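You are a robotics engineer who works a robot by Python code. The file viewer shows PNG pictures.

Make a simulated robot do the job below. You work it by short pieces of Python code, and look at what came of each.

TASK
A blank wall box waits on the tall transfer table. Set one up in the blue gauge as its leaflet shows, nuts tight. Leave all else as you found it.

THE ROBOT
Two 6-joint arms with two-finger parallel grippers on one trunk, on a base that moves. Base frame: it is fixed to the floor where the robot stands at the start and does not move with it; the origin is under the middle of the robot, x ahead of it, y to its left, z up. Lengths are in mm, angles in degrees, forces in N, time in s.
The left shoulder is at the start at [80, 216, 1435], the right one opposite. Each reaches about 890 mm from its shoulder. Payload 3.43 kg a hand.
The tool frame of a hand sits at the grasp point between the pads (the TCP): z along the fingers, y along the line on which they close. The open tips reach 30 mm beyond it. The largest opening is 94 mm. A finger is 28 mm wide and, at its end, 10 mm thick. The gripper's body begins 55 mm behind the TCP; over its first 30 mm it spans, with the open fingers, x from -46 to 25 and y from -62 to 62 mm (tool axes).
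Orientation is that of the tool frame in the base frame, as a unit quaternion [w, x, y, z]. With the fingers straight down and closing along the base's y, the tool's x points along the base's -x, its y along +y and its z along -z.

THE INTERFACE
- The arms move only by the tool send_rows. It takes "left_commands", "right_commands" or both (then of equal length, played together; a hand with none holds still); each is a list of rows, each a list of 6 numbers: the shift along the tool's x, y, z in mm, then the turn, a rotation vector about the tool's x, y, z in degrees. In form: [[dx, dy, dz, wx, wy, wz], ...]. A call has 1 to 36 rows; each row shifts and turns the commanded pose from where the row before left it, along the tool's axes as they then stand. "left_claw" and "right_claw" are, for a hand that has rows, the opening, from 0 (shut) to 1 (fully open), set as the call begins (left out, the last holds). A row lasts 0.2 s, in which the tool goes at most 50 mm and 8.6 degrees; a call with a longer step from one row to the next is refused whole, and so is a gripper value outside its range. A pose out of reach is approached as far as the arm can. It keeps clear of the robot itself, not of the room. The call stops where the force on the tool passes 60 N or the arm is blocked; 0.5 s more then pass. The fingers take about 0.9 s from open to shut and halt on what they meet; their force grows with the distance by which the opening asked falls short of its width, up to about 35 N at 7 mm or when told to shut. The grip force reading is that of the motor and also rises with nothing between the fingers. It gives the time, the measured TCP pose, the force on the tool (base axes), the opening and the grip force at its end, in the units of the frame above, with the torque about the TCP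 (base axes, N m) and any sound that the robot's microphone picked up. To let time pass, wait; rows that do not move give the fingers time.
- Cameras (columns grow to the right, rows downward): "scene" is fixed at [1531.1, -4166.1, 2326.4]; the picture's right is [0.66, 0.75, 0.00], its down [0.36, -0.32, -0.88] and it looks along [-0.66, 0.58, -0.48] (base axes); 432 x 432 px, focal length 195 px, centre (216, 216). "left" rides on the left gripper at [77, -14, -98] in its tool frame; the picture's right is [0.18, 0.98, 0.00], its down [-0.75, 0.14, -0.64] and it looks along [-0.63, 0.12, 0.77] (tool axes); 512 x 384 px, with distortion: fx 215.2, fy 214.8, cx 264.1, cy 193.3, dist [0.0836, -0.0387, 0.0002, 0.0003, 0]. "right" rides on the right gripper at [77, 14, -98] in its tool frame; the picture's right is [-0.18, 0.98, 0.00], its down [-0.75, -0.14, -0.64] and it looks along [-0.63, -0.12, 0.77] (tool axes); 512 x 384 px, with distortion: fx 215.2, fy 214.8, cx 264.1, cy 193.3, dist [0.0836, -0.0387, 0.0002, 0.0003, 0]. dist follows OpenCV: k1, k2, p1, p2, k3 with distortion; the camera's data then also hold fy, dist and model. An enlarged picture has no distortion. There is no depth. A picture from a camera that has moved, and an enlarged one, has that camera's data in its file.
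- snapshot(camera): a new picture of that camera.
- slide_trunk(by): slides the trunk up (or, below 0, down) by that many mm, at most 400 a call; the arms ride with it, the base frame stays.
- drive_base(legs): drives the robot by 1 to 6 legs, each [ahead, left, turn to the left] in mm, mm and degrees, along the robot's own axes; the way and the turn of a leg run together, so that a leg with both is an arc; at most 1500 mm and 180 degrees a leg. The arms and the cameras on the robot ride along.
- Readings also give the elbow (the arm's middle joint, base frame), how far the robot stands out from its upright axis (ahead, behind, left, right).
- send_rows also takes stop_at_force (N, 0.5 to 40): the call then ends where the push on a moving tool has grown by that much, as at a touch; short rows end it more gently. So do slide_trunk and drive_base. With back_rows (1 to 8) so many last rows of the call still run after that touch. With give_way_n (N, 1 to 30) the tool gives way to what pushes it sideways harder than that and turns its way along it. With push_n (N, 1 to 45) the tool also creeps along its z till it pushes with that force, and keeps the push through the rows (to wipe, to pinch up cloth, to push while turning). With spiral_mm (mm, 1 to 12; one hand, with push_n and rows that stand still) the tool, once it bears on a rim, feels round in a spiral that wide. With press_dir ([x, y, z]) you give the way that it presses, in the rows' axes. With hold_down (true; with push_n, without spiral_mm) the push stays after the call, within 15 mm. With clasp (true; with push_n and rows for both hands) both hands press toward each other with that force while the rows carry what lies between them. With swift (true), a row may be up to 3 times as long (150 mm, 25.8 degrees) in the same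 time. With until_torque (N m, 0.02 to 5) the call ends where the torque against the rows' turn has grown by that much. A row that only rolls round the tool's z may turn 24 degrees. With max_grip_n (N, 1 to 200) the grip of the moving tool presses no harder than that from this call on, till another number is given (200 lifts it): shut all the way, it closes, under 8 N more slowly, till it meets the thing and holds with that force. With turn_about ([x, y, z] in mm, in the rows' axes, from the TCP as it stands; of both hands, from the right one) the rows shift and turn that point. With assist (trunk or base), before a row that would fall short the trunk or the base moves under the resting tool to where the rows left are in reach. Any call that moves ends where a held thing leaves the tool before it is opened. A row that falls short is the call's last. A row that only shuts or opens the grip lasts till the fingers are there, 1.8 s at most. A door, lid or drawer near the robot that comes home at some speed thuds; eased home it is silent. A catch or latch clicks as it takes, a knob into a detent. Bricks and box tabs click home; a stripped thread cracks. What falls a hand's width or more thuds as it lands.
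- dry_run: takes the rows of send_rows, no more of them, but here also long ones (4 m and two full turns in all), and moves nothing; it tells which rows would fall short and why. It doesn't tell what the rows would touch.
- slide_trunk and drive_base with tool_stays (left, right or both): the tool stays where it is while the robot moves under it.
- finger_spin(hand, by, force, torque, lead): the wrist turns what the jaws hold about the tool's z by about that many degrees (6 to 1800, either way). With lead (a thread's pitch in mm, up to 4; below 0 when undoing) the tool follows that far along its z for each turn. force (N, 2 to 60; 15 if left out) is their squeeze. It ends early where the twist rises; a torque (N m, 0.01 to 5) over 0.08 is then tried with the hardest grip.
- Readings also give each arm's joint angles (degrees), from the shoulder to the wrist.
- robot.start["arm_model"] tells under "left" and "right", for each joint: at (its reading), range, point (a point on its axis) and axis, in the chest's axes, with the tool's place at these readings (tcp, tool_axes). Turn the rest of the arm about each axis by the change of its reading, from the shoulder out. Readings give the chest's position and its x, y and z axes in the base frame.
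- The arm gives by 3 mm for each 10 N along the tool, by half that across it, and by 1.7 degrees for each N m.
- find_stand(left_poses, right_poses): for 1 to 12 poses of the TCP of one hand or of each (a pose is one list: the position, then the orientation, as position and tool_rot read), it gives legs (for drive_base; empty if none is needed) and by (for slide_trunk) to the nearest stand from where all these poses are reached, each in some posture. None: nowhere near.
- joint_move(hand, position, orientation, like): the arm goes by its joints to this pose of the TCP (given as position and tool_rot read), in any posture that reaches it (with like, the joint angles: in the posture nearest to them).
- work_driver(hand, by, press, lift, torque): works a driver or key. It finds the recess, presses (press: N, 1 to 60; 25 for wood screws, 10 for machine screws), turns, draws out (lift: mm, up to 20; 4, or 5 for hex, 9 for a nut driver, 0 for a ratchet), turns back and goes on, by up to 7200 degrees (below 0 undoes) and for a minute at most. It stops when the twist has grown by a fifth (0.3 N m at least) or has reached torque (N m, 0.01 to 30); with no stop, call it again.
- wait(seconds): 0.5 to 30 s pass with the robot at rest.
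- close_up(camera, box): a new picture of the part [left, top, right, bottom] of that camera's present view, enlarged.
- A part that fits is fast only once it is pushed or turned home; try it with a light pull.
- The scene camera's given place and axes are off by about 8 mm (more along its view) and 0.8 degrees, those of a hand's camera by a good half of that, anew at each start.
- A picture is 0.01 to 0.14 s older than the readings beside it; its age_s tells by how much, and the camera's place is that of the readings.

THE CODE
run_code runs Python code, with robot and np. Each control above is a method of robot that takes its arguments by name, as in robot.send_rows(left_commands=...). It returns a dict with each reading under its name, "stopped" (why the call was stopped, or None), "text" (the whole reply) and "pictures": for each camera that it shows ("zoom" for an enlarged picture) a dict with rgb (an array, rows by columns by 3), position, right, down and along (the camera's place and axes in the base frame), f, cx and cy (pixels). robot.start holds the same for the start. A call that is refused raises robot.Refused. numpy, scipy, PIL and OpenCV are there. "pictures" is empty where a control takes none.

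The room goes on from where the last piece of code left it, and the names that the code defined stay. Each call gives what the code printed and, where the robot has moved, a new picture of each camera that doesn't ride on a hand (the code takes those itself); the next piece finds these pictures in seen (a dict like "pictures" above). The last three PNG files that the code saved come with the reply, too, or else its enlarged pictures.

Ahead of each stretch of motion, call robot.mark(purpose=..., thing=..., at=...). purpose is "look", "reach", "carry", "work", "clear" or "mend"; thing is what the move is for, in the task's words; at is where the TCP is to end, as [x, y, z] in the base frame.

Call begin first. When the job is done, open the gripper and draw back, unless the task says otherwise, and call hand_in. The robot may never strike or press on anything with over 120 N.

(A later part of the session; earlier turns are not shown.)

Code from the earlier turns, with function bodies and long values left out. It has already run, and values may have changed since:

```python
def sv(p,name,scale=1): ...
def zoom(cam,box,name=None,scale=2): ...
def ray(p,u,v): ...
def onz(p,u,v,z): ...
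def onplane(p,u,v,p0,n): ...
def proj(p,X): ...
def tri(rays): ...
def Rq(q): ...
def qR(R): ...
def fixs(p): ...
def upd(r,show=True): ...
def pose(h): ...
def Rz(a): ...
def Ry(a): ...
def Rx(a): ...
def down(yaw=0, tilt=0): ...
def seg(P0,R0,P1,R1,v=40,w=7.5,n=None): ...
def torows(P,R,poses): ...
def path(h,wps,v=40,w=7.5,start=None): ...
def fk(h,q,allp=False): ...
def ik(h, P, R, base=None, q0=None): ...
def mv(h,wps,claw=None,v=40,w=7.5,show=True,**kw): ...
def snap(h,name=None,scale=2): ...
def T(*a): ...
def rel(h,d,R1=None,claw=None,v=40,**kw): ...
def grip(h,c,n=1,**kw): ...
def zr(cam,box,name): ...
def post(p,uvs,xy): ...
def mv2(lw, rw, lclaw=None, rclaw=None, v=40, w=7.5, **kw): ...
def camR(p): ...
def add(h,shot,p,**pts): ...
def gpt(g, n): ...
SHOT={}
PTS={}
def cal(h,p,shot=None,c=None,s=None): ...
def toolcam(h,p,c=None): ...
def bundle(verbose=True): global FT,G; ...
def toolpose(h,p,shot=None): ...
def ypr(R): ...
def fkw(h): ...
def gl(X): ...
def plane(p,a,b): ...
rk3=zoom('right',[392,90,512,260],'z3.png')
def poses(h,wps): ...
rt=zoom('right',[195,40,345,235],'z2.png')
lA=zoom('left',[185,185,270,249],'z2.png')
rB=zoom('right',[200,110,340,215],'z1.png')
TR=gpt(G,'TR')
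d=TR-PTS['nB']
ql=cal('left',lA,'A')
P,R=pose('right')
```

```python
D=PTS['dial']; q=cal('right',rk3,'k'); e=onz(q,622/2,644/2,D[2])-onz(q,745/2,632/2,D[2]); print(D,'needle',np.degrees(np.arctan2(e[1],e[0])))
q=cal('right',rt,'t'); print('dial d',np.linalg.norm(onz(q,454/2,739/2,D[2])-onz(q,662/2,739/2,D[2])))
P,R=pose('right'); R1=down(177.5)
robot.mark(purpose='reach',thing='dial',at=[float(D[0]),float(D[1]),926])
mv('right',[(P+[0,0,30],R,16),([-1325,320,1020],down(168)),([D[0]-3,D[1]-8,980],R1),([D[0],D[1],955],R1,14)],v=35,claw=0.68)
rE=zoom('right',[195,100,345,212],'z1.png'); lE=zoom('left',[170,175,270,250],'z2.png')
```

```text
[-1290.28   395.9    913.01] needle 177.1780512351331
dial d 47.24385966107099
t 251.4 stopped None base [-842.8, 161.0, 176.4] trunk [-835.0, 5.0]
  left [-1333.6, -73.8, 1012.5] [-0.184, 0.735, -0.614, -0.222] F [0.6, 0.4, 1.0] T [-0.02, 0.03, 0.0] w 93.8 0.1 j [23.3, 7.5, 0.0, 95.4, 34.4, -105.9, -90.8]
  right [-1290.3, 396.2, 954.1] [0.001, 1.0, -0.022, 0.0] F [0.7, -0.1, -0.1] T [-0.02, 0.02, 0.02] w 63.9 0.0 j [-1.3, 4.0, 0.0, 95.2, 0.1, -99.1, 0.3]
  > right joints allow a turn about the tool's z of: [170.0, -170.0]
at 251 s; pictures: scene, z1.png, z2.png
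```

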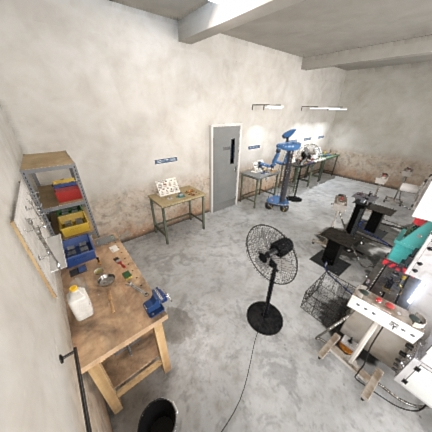

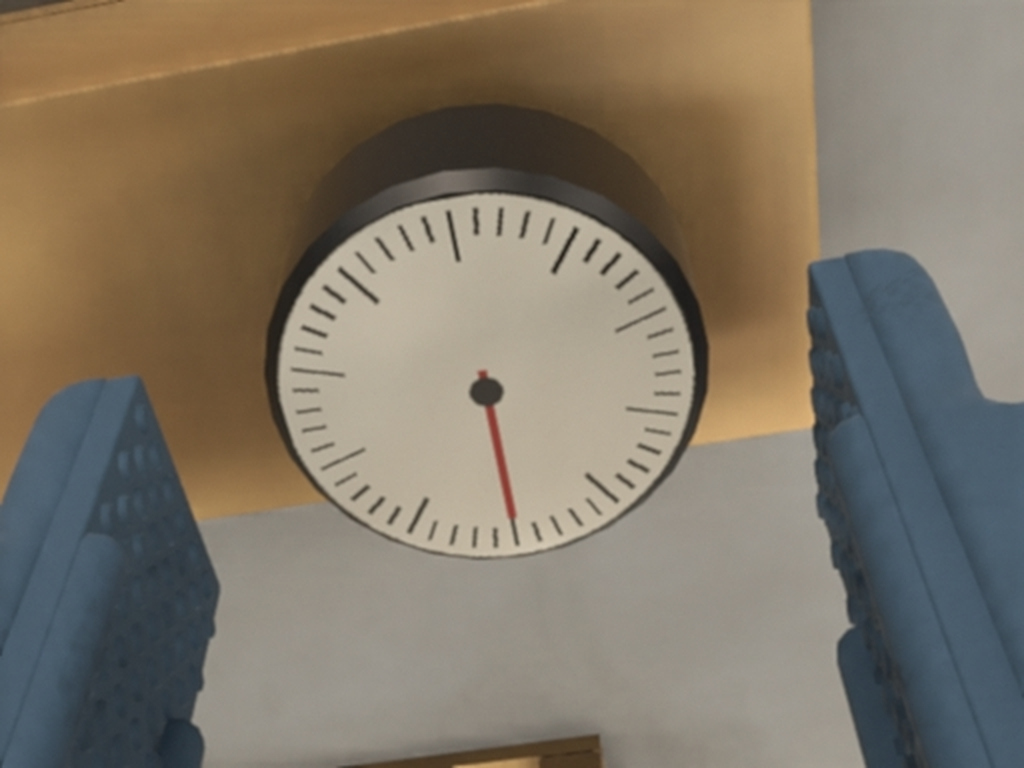

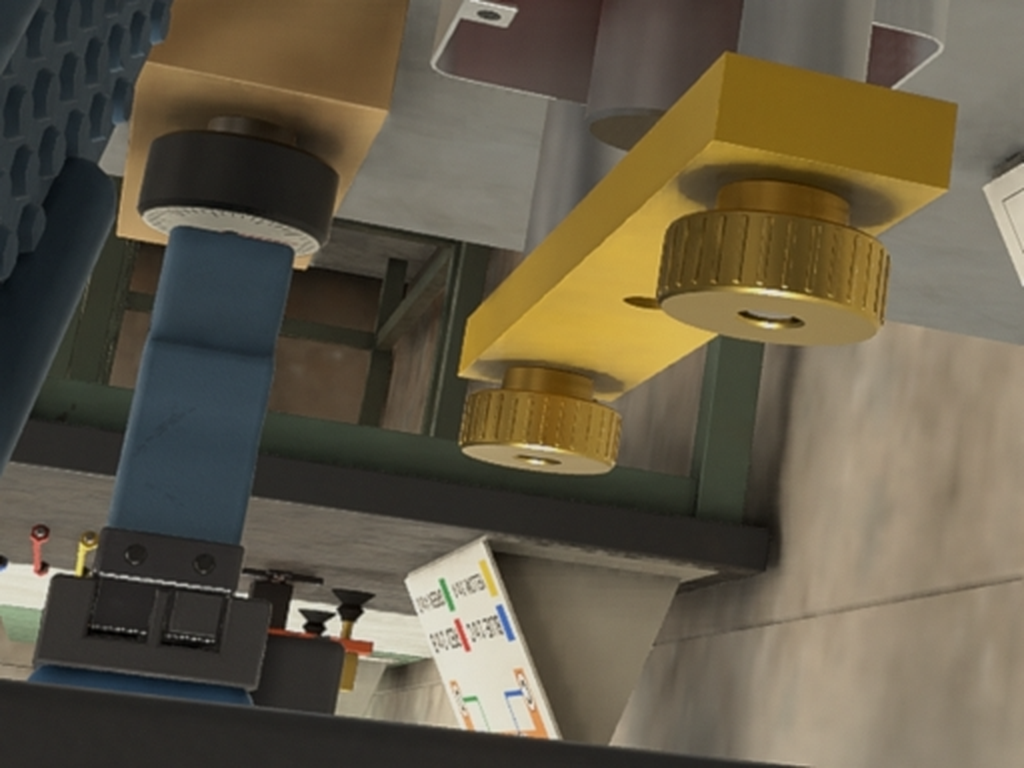

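```python
q=cal('right',rE); P,R=toolpose('right',rE); n=onz(q,486/2,391.5/2,D[2]); print(P,n,D)
d=n-R[:,2]*13-P; print(d); assert np.linalg.norm(d[:2])<4
rel('right',d,v=8,show=False)
robot.mark(purpose='carry',thing='dial',at=[-1361.3,167.8,1005])
r=grip('right',0); assert 42<r['right_gripper_width']<49
rF=zoom('right',[195,110,345,222],'z1.png')
P,R=pose('right'); ZD=P[2]
r=mv('right',[(P+[0,0,50],R,13),([-1300,320,1035],R),([-1312,245,1050],R)],v=32)
lF=zoom('left',[170,170,270,245],'z2.png'); rG=zoom('right',[195,110,345,222],'z3.png')
```

```text
[-1291.4    396.21   953.88] [-1291.83   396.52   913.01] [-1290.28   395.9    913.01]
[ -0.37   0.33 -27.87]
t 254.0 stopped None base [-842.8, 161.1, 176.4] trunk [-835.0, 5.0]
  left [-1333.3, -73.9, 1012.6] [-0.184, 0.735, -0.614, -0.222] F [-0.5, 0.8, 0.9] T [0.01, 0.01, 0.01] w 93.8 0.0 j [23.3, 7.5, 0.0, 95.4, 34.4, -105.9, -90.8]
  right [-1290.5, 396.4, 925.7] [0.0, 1.0, -0.023, 0.0] F [0.4, 0.1, 0.8] T [0.04, 0.02, 0.01] w 46.9 35.2 j [-1.3, 4.1, 0.0, 90.1, 0.0, -94.3, 0.4]
  > left_mean force: [-0.05, 0.05, -0.24]
  > right_mean force: [0.29, 0.12, 0.42]
  > right joints allow a turn about the tool's z of: [170.0, -170.0]
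t 256.7 stopped None base [-842.8, 161.0, 176.4] trunk [-835.0, 5.0]
  left [-1333.6, -74.3, 1012.3] [-0.184, 0.735, -0.614, -0.222] F [0.8, 1.1, 0.2] T [-0.02, -0.07, 0.01] w 93.8 0.2 j [23.3, 7.5, 0.0, 95.4, 34.4, -105.9, -90.8]
  right [-1309.6, 244.0, 1050.2] [-0.001, 1.0, -0.023, 0.0] F [0.7, -0.8, -0.9] T [0.0, 0.0, 0.0] w 46.9 34.7 j [-22.4, 13.4, 0.0, 100.8, 0.0, -114.3, 21.5]
  > right joints allow a turn about the tool's z of: [150.0, -190.0]
at 257 s; pictures: scene, z1.png, z2.png, z3.png
```

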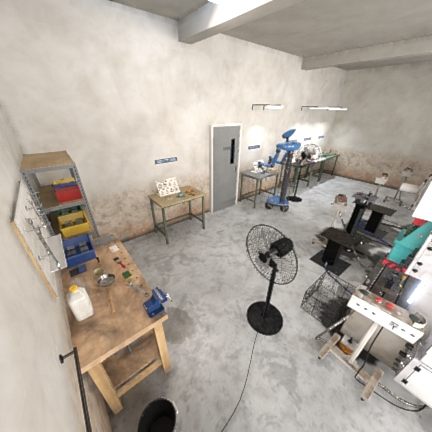

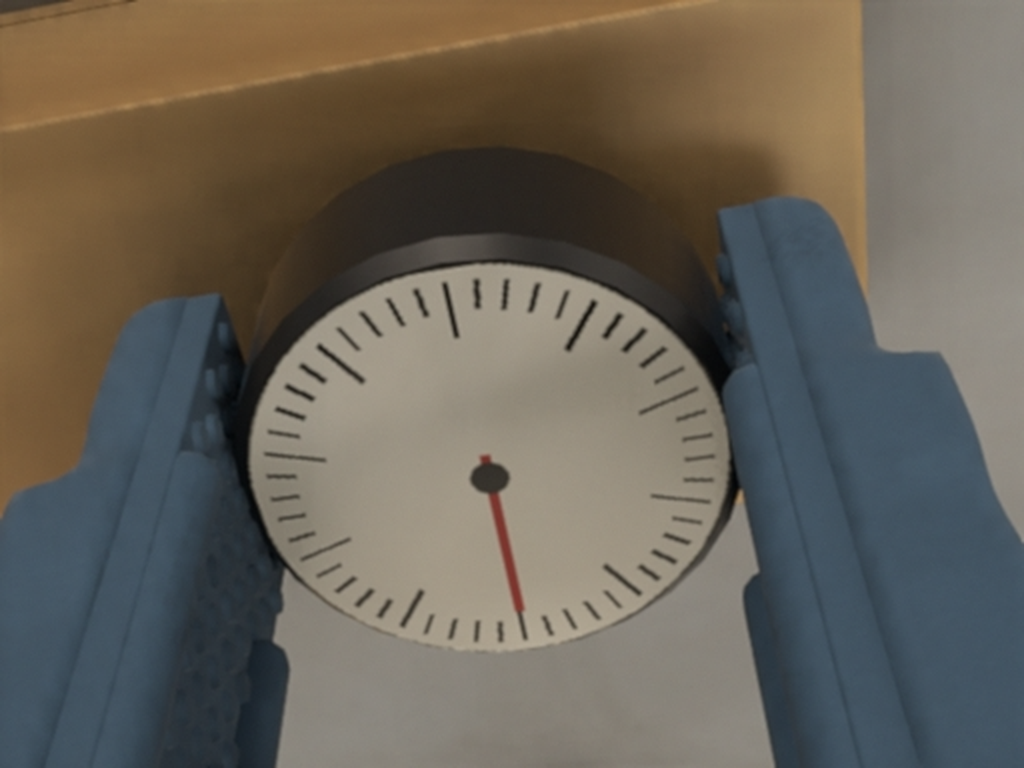

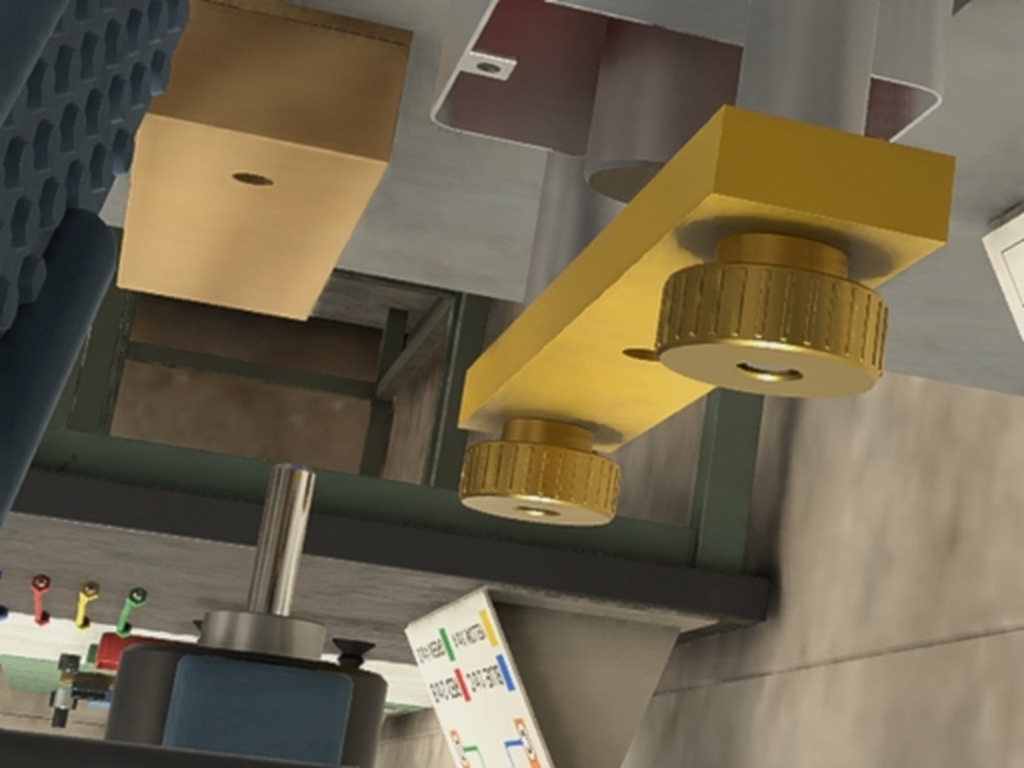

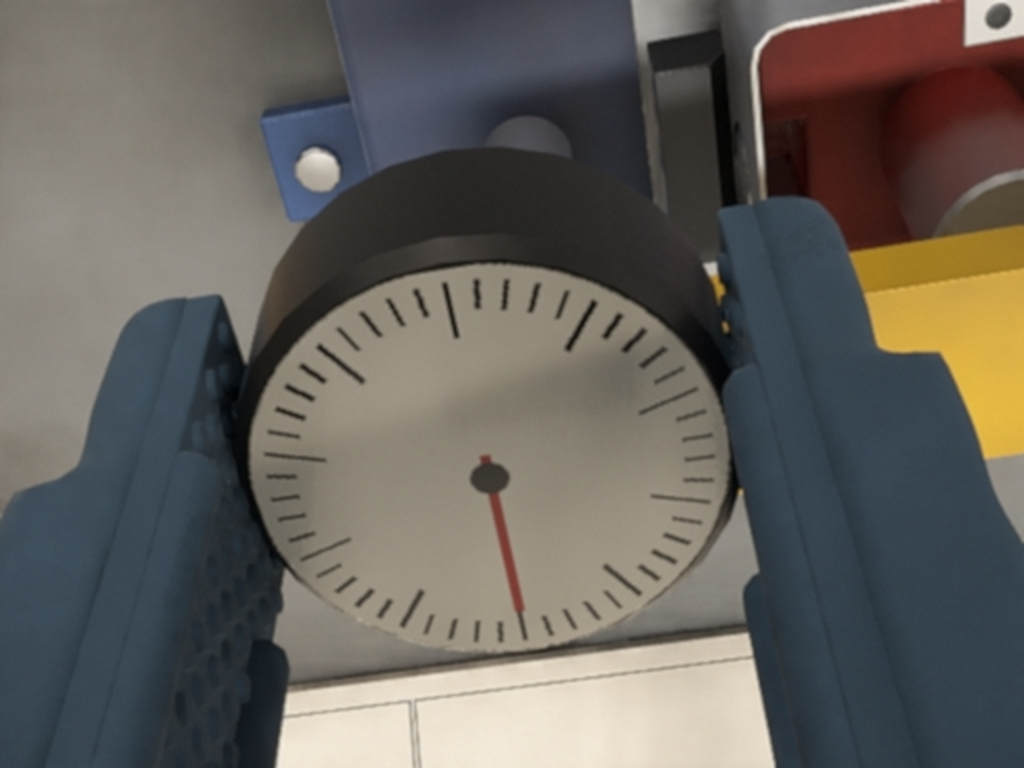

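```python
P,R=pose('right'); ql=cal('left',lF,'A'); tip=onplane(ql,294/2,467/2,P,[0,1,0]); col=onplane(ql,269/2,616/2,P,[0,1,0]); print(tip-P,col-P)
CH=PTS['CH']; zt_=CH[2]+7+(P[2]-tip[2]); print(CH,zt_); assert 1035<zt_<1052
mv('right',[([CH[0]+8,CH[1]+10,1050],R),([CH[0],CH[1],zt_],R,6)],v=28)
rH=zoom('right',[136,40,396,235],'z1.png'); lH=zoom('left',[195,182,280,246],'z2.png'); rH2=zoom('right',[195,110,345,222],'z3.png')
```

```text
[ -0.75   0.   -69.72] [ -1.31   0.   -41.62]
[-1361.31   167.78   964.07] 1040.7902838878804
t 258.4 stopped None base [-842.8, 161.1, 176.4] trunk [-835.0, 5.0]
  left [-1333.7, -74.2, 1012.3] [-0.184, 0.735, -0.614, -0.222] F [0.5, -0.1, 0.6] T [0.02, -0.01, 0.02] w 93.8 0.0 j [23.3, 7.5, 0.0, 95.4, 34.4, -105.9, -90.8]
  right [-1363.4, 167.9, 1041.9] [0.0, 1.0, -0.023, 0.0] F [-0.5, -0.4, -1.1] T [-0.02, -0.01, 0.04] w 46.9 35.3 j [-28.7, 25.1, 0.0, 81.5, 0.0, -106.6, 27.7]
  > right joints allow a turn about the tool's z of: [140.0, -200.0]
at 258 s; pictures: scene, z1.png, z2.png, z3.png
```

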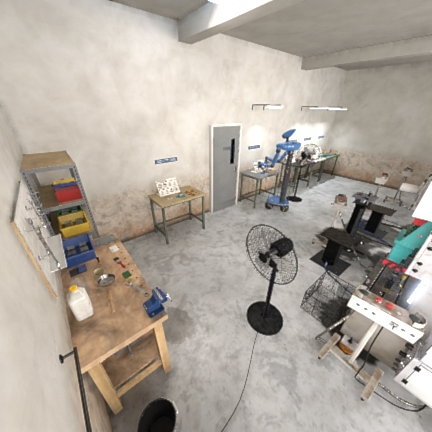

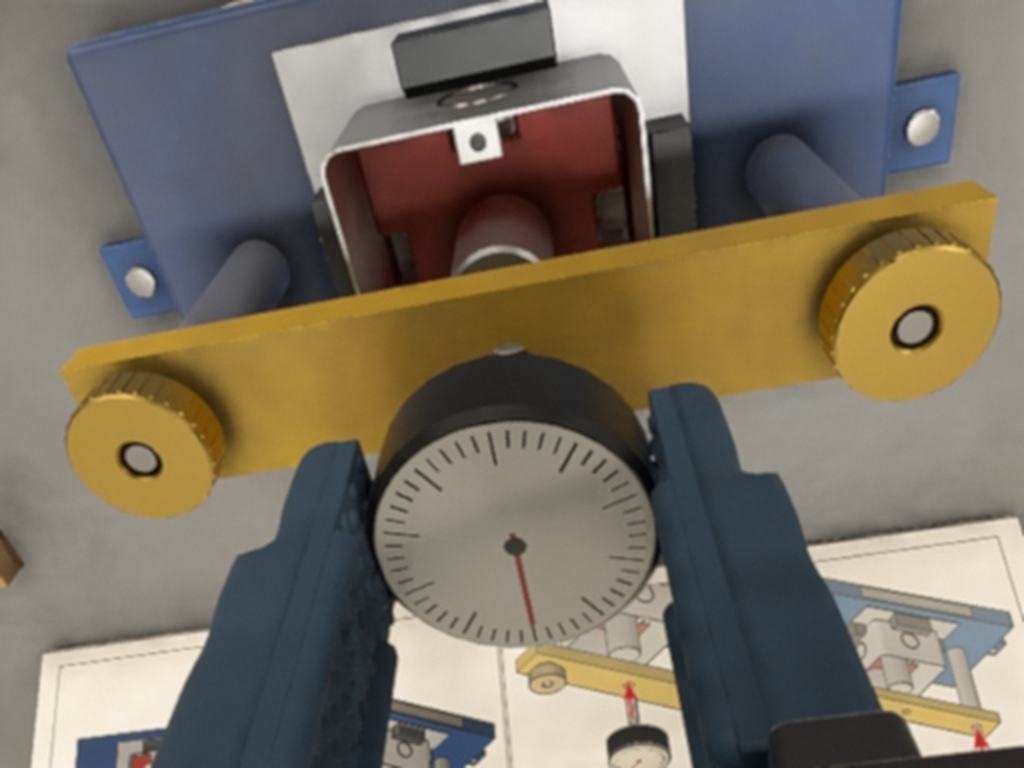

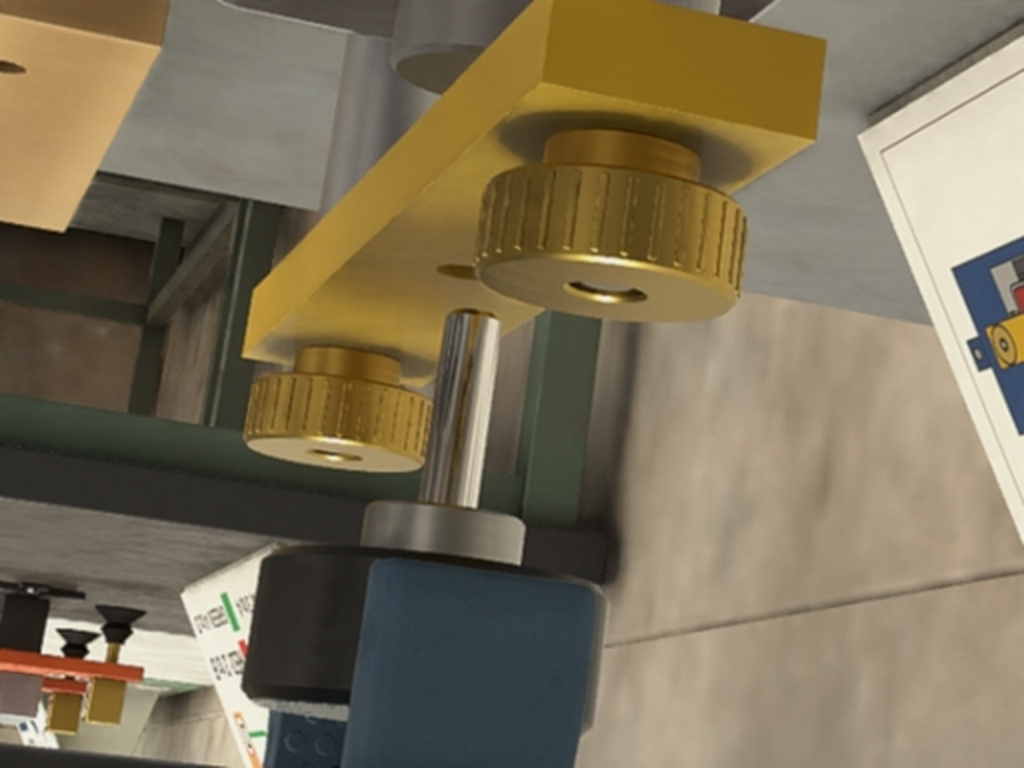

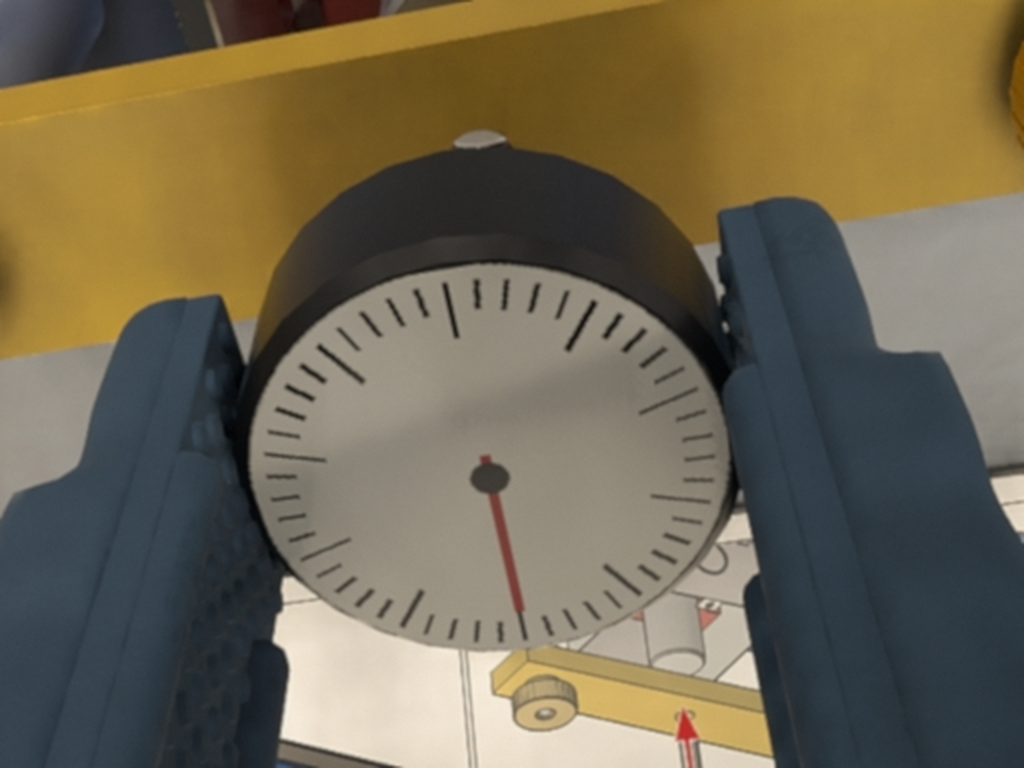

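```python
add('right','H',rH,W1=(272,53),BL1=(477.5,142),scL=(923,126),scR=(140,282),TL=(915,326),TR=(140.5,458),tabL1=(958,72),tabR1=(101,247))
bundle(False); CH=PTS['CH']; print(CH,SHOT[('right','H')])
qr=cal('right',rH2,'H'); ql=cal('left',lH,'A'); P,R=toolpose('right',rH,'H'); print(P,ypr(R))
top=onplane(qr,490/2,478/2,P+R[:,2]*13,R[:,2]); tipr=top+R[:,2]*57; print('top',top,'tip',tipr,'CH-tip',CH-tipr)
# hole's rim as seen
print([ (onz(qr,u/2,v/2,CH[2])-CH).round(2) for u,v in [(453,146),(481,129),(513,148)]])
th=np.linspace(0,2*np.pi,60); rim=proj(ql,CH+4.3*np.c_[np.cos(th),np.sin(th),0*th])*2; print('pred hole',proj(ql,CH)*2,rim[:,0].min(),'seen left edge 437; half width 31')
hc=onplane(ql,468/2,272.5/2,CH,[0,1,0]); tl_=onplane(ql,473.5/2,319/2,tipr,[0,1,0]); cl=onplane(ql,448/2,505/2,tipr,[0,1,0]); print(hc,tl_,cl,'hole-tip',hc-tl_)
```

```text
[-1361.34   167.87   964.11] [-0.02 -0.03  0.04  1.22 -0.61 -0.16]
[-1363.     167.3   1040.97] [177.32  -0.16  -0.06]
top [-1363.18   167.22  1027.97] tip [-1363.33   167.29   970.97] CH-tip [ 1.99  0.58 -6.86]
[array([2.86, 3.05, 0.  ]), array([ 4.22, -0.82,  0.  ]), array([ 0.92, -4.12,  0.  ])]
pred hole [[467.75 269.12]] 437.4803918267275 seen left edge 437; half width 31
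[-1361.45   167.87   964.59] [-1363.07   167.29   971.21] [-1363.23   167.29   997.65] hole-tip [ 1.62  0.58 -6.62]
at 258 s; pictures: none, as the robot has not moved
```

```python
P,R=pose('right')
r=mv('right',[(P+[1.7,0.55,-3],R,1.8),(P+[1.7,0.55,-11],R,1.4),(P+[1.7,0.55,-30],R,3),(P+[1.7,0.55,-39],R,1.5)],stop_at_force=5)
lI=zoom('left',[195,170,295,245],'z2.png'); rI=zoom('right',[136,40,396,235],'z1.png')
```

```text
t 263.1 stopped stopped in row 21 (right hand): the force on the tool changed by as much as was asked; the commanded pose now lies on the row's line, as far along as the tool got base [-842.8, 161.1, 176.4] trunk [-835.0, 5.0]
  left [-1333.6, -73.9, 1012.4] [-0.184, 0.735, -0.614, -0.222] F [0.1, -0.5, -0.3] T [-0.02, 0.0, 0.0] w 93.8 0.1 j [23.3, 7.5, 0.0, 95.4, 34.4, -105.9, -90.8]
  right [-1361.1, 167.7, 1005.8] [0.0, 1.0, -0.022, 0.001] F [0.9, -0.2, -1.9] T [0.02, -0.02, -0.04] w 46.9 35.0 j [-28.7, 24.2, 0.0, 76.7, 0.0, -101.0, 27.8]
  > right joints allow a turn about the tool's z of: [140.0, -200.0]
  > stopped in row 21 (right hand): the force on the tool changed by as much as was asked; the commanded pose now lies on the row's line, as far along as the tool got
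at 263 s; pictures: scene, z2.png, z1.png
```

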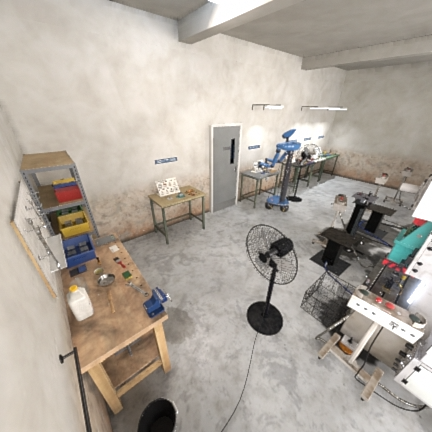

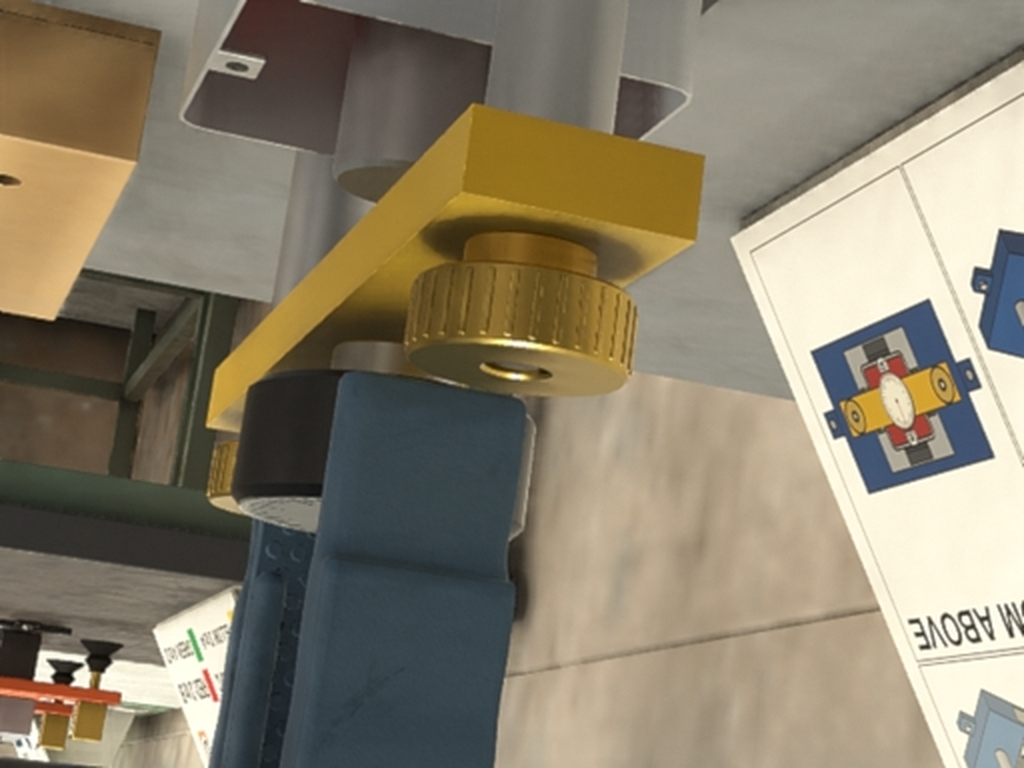

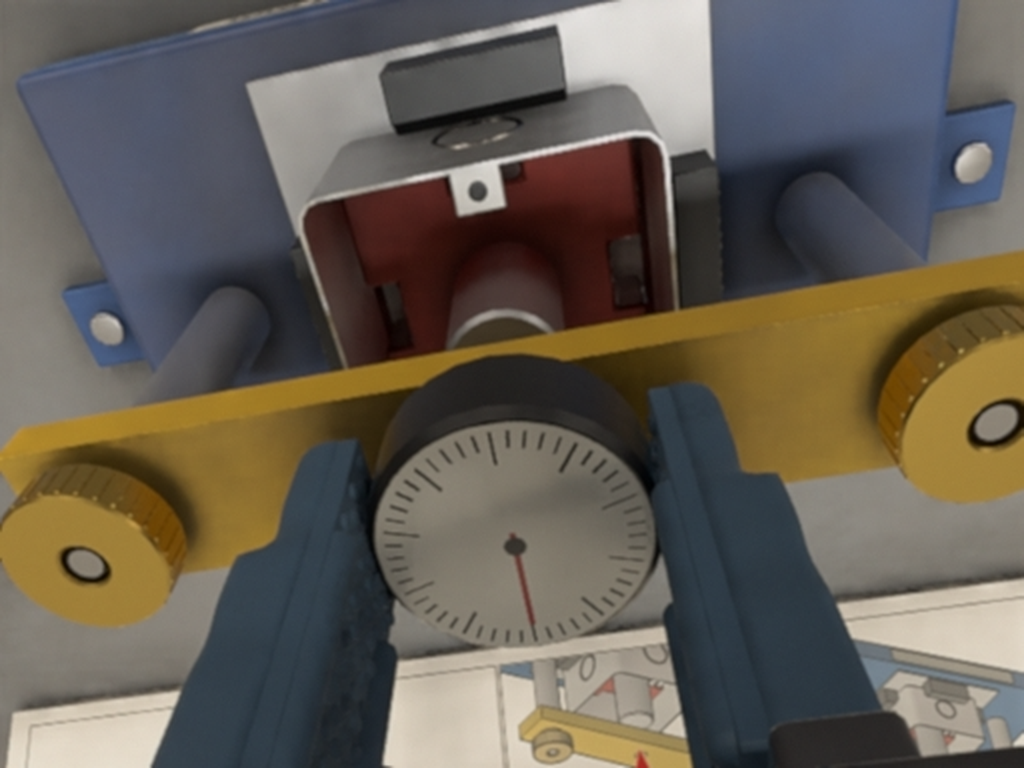

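```python
ql=cal('left',lI,'A'); dv=(ql['position']-CH); dv[2]=0; dv/=np.linalg.norm(dv)
print('collar foot',onplane(ql,385/2,342/2,CH+dv*12,dv),'dial top now',pose('right')[0][2]-(ZD-D[2]),'expected',CH[2]+D[2]-PTS['rk1'][2])
robot.mark(purpose='work',thing='dial',at=[-1361.2,167.8,1005])
r=upd(robot.send_rows(right_commands=[[0]*6]*3,push_n=10))
lJ=zoom('left',[195,170,295,245],'z2.png')
```

```text
collar foot [-1356.93   156.45   965.68] dial top now 993.1136867385045 expected 992.5490040925744
t 264.1 stopped None base [-842.7, 161.1, 176.4] trunk [-835.0, 5.0]
  left [-1331.5, -73.7, 1011.7] [-0.184, 0.735, -0.614, -0.223] F [-0.2, 0.7, 0.9] T [0.01, -0.01, 0.0] w 93.8 0.1 j [23.3, 7.5, 0.0, 95.4, 34.4, -105.9, -90.8]
  right [-1360.9, 167.9, 1005.7] [-0.001, 1.0, -0.022, 0.0] F [2.1, 1.5, 9.0] T [0.11, -0.08, -0.01] w 46.9 34.6 j [-28.7, 24.3, 0.0, 76.4, -0.1, -100.8, 27.8]
  > left_mean force: [0.21, -0.08, -0.07]
  > right_mean force: [1.44, 1.13, 7.73]
  > right joints allow a turn about the tool's z of: [140.0, -200.0]
at 264 s; pictures: scene, z2.png
```

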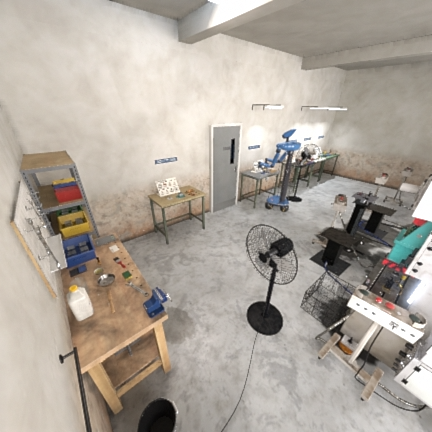

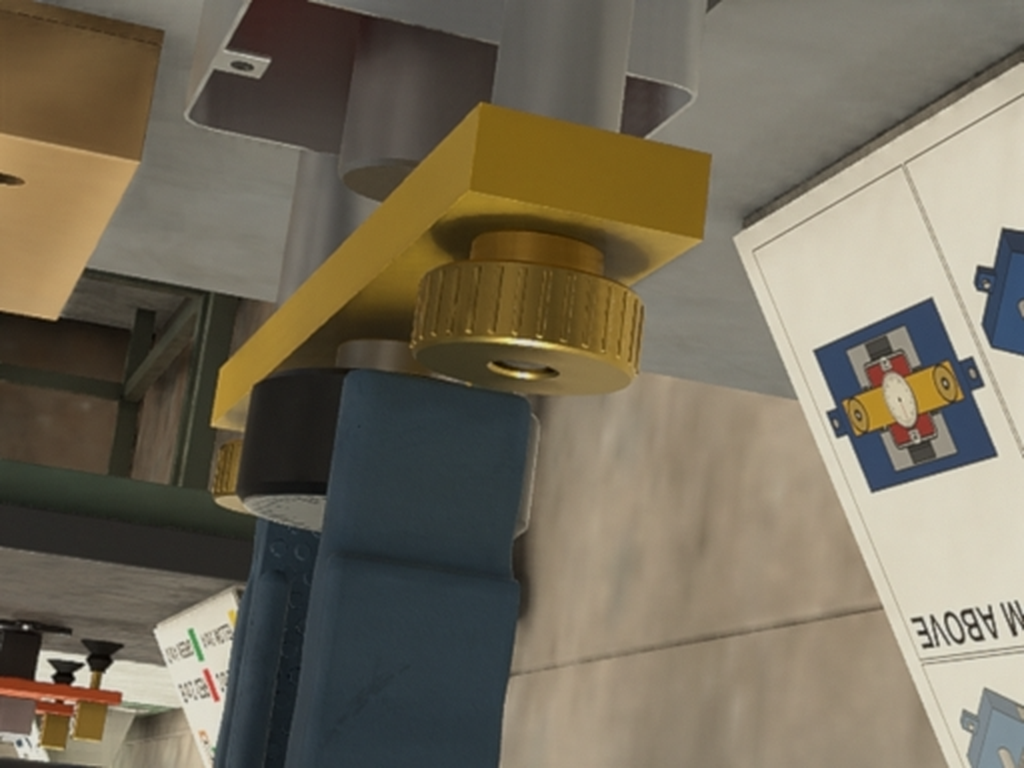

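```python
robot.mark(purpose='clear',thing='dial',at=[-1215,200,1050])
P,R=pose('right'); print(ik('right',[-1215,200,1050],down(180,14)))
upd(robot.send_rows(right_commands=[[0]*6]*3+path('right',[(P+[0,0,40],R,20),([-1215,200,1050],down(180,14))],v=32),right_claw=0.72))
RK=snap('right','r.png'); rK=zr('right',[185,120,355,245],'z1.png'); lK=zr('left',[195,170,280,234],'z2.png')
```

```text
(array([ -38.6,   -3.3,    0. ,  119.8,   -8.2, -104.8,   32.2]), 0.0)
t 267.9 stopped None base [-842.7, 161.1, 176.4] trunk [-835.0, 5.0]
  left [-1332.0, -73.6, 1011.7] [-0.183, 0.735, -0.614, -0.221] F [-0.2, 1.0, 0.5] T [-0.02, -0.03, 0.0] w 93.8 0.1 j [23.3, 7.5, 0.0, 95.4, 34.4, -105.9, -90.8]
  right [-1214.9, 201.2, 1046.3] [0.003, 0.992, -0.001, -0.123] F [-0.6, -0.3, 0.6] T [-0.06, 0.0, 0.02] w 67.9 0.0 j [-38.5, -3.9, 0.0, 119.8, -8.1, -104.0, 32.4]
  > right joints allow a turn about the tool's z of: [140.0, -200.0]
at 268 s; pictures: scene, r.png, z1.png, z2.png
```

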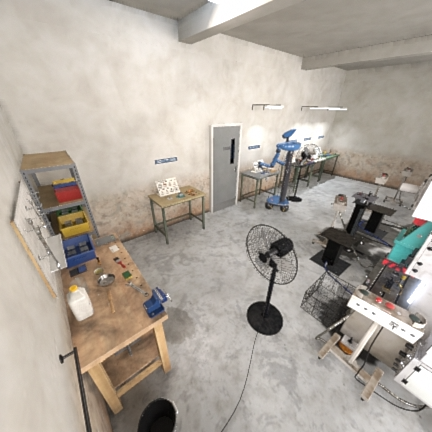

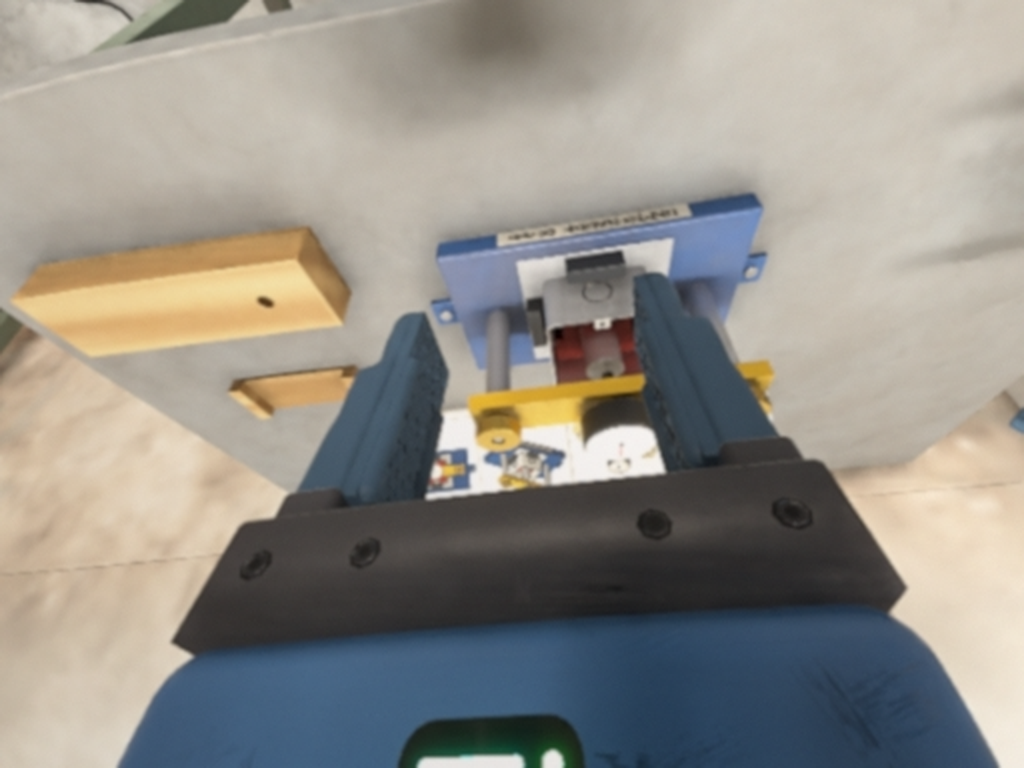

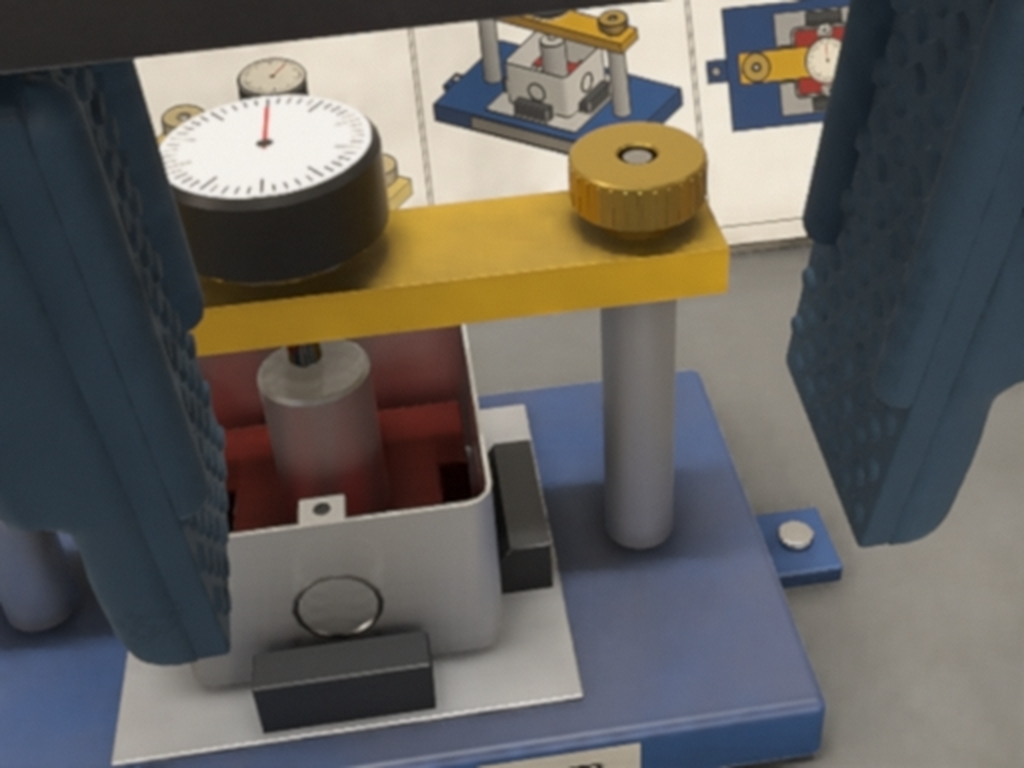

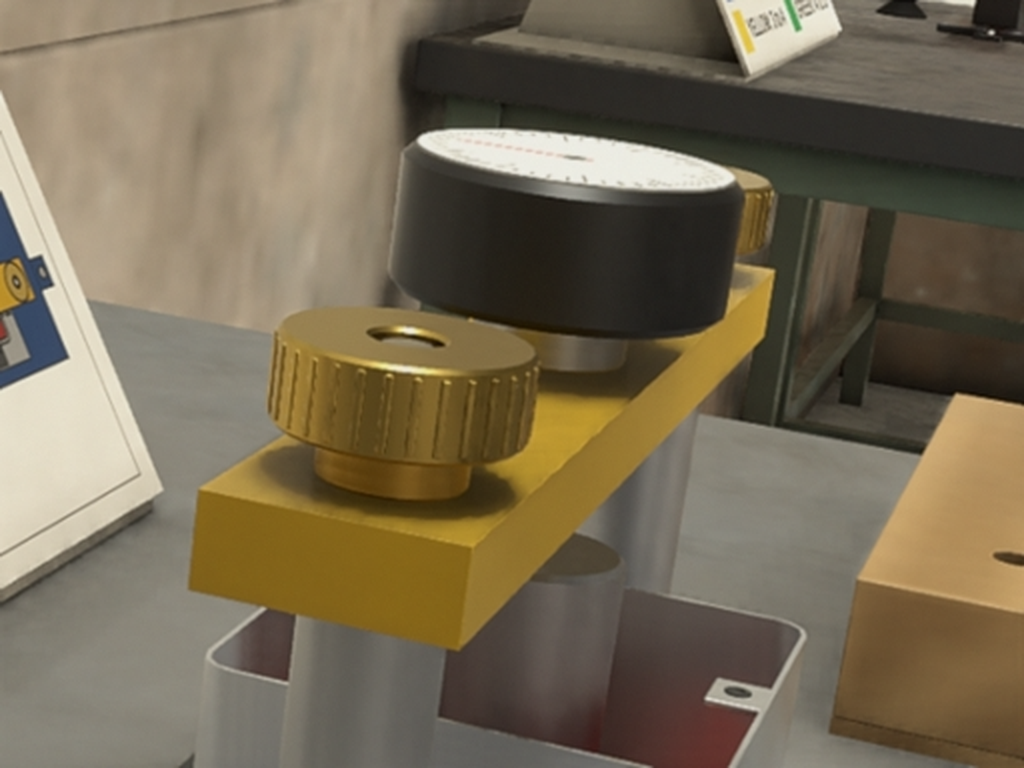

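```python
zr('right',[235,85,365,182],'z1.png')
zoom('scene',[216,100,432,316],'z2.png')
zr('right',[265,155,350,219],'z3.png')
```

```text
at 268 s; pictures: z1.png, z2.png, z3.png
```

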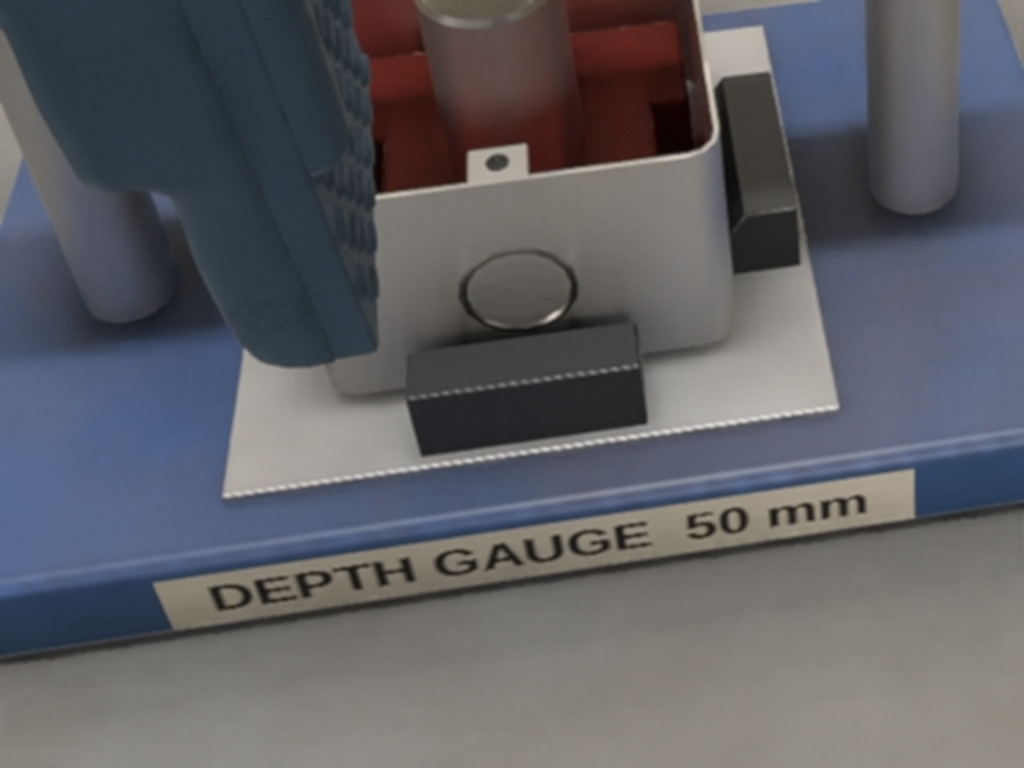

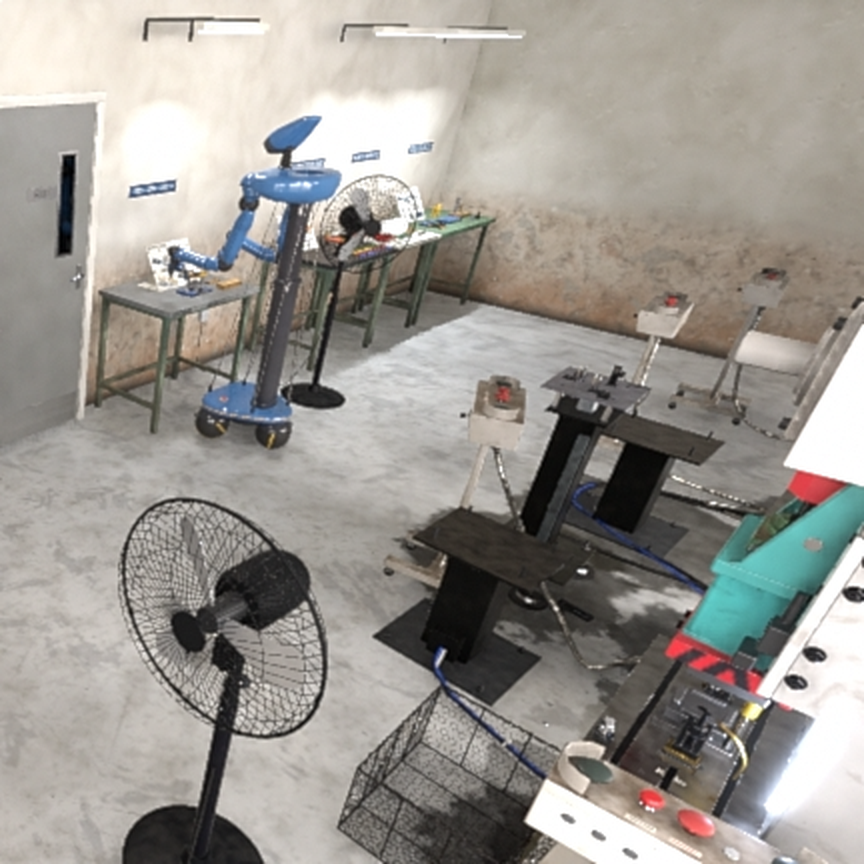

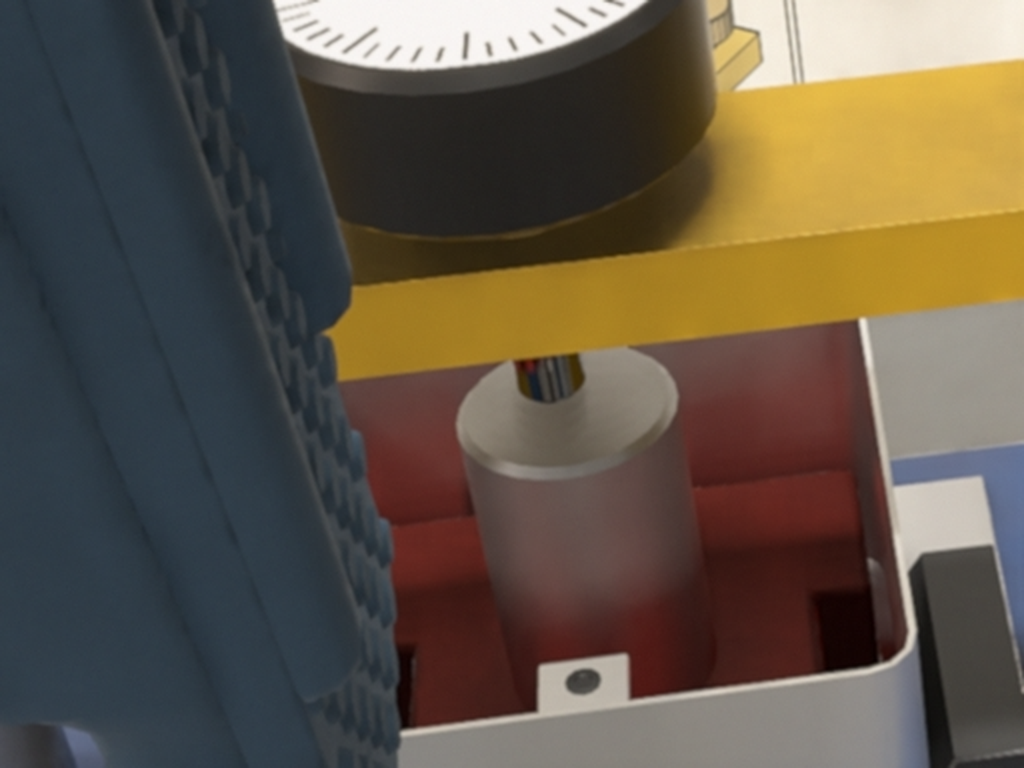

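Request:
hand_in()

```text
Handed in.
```

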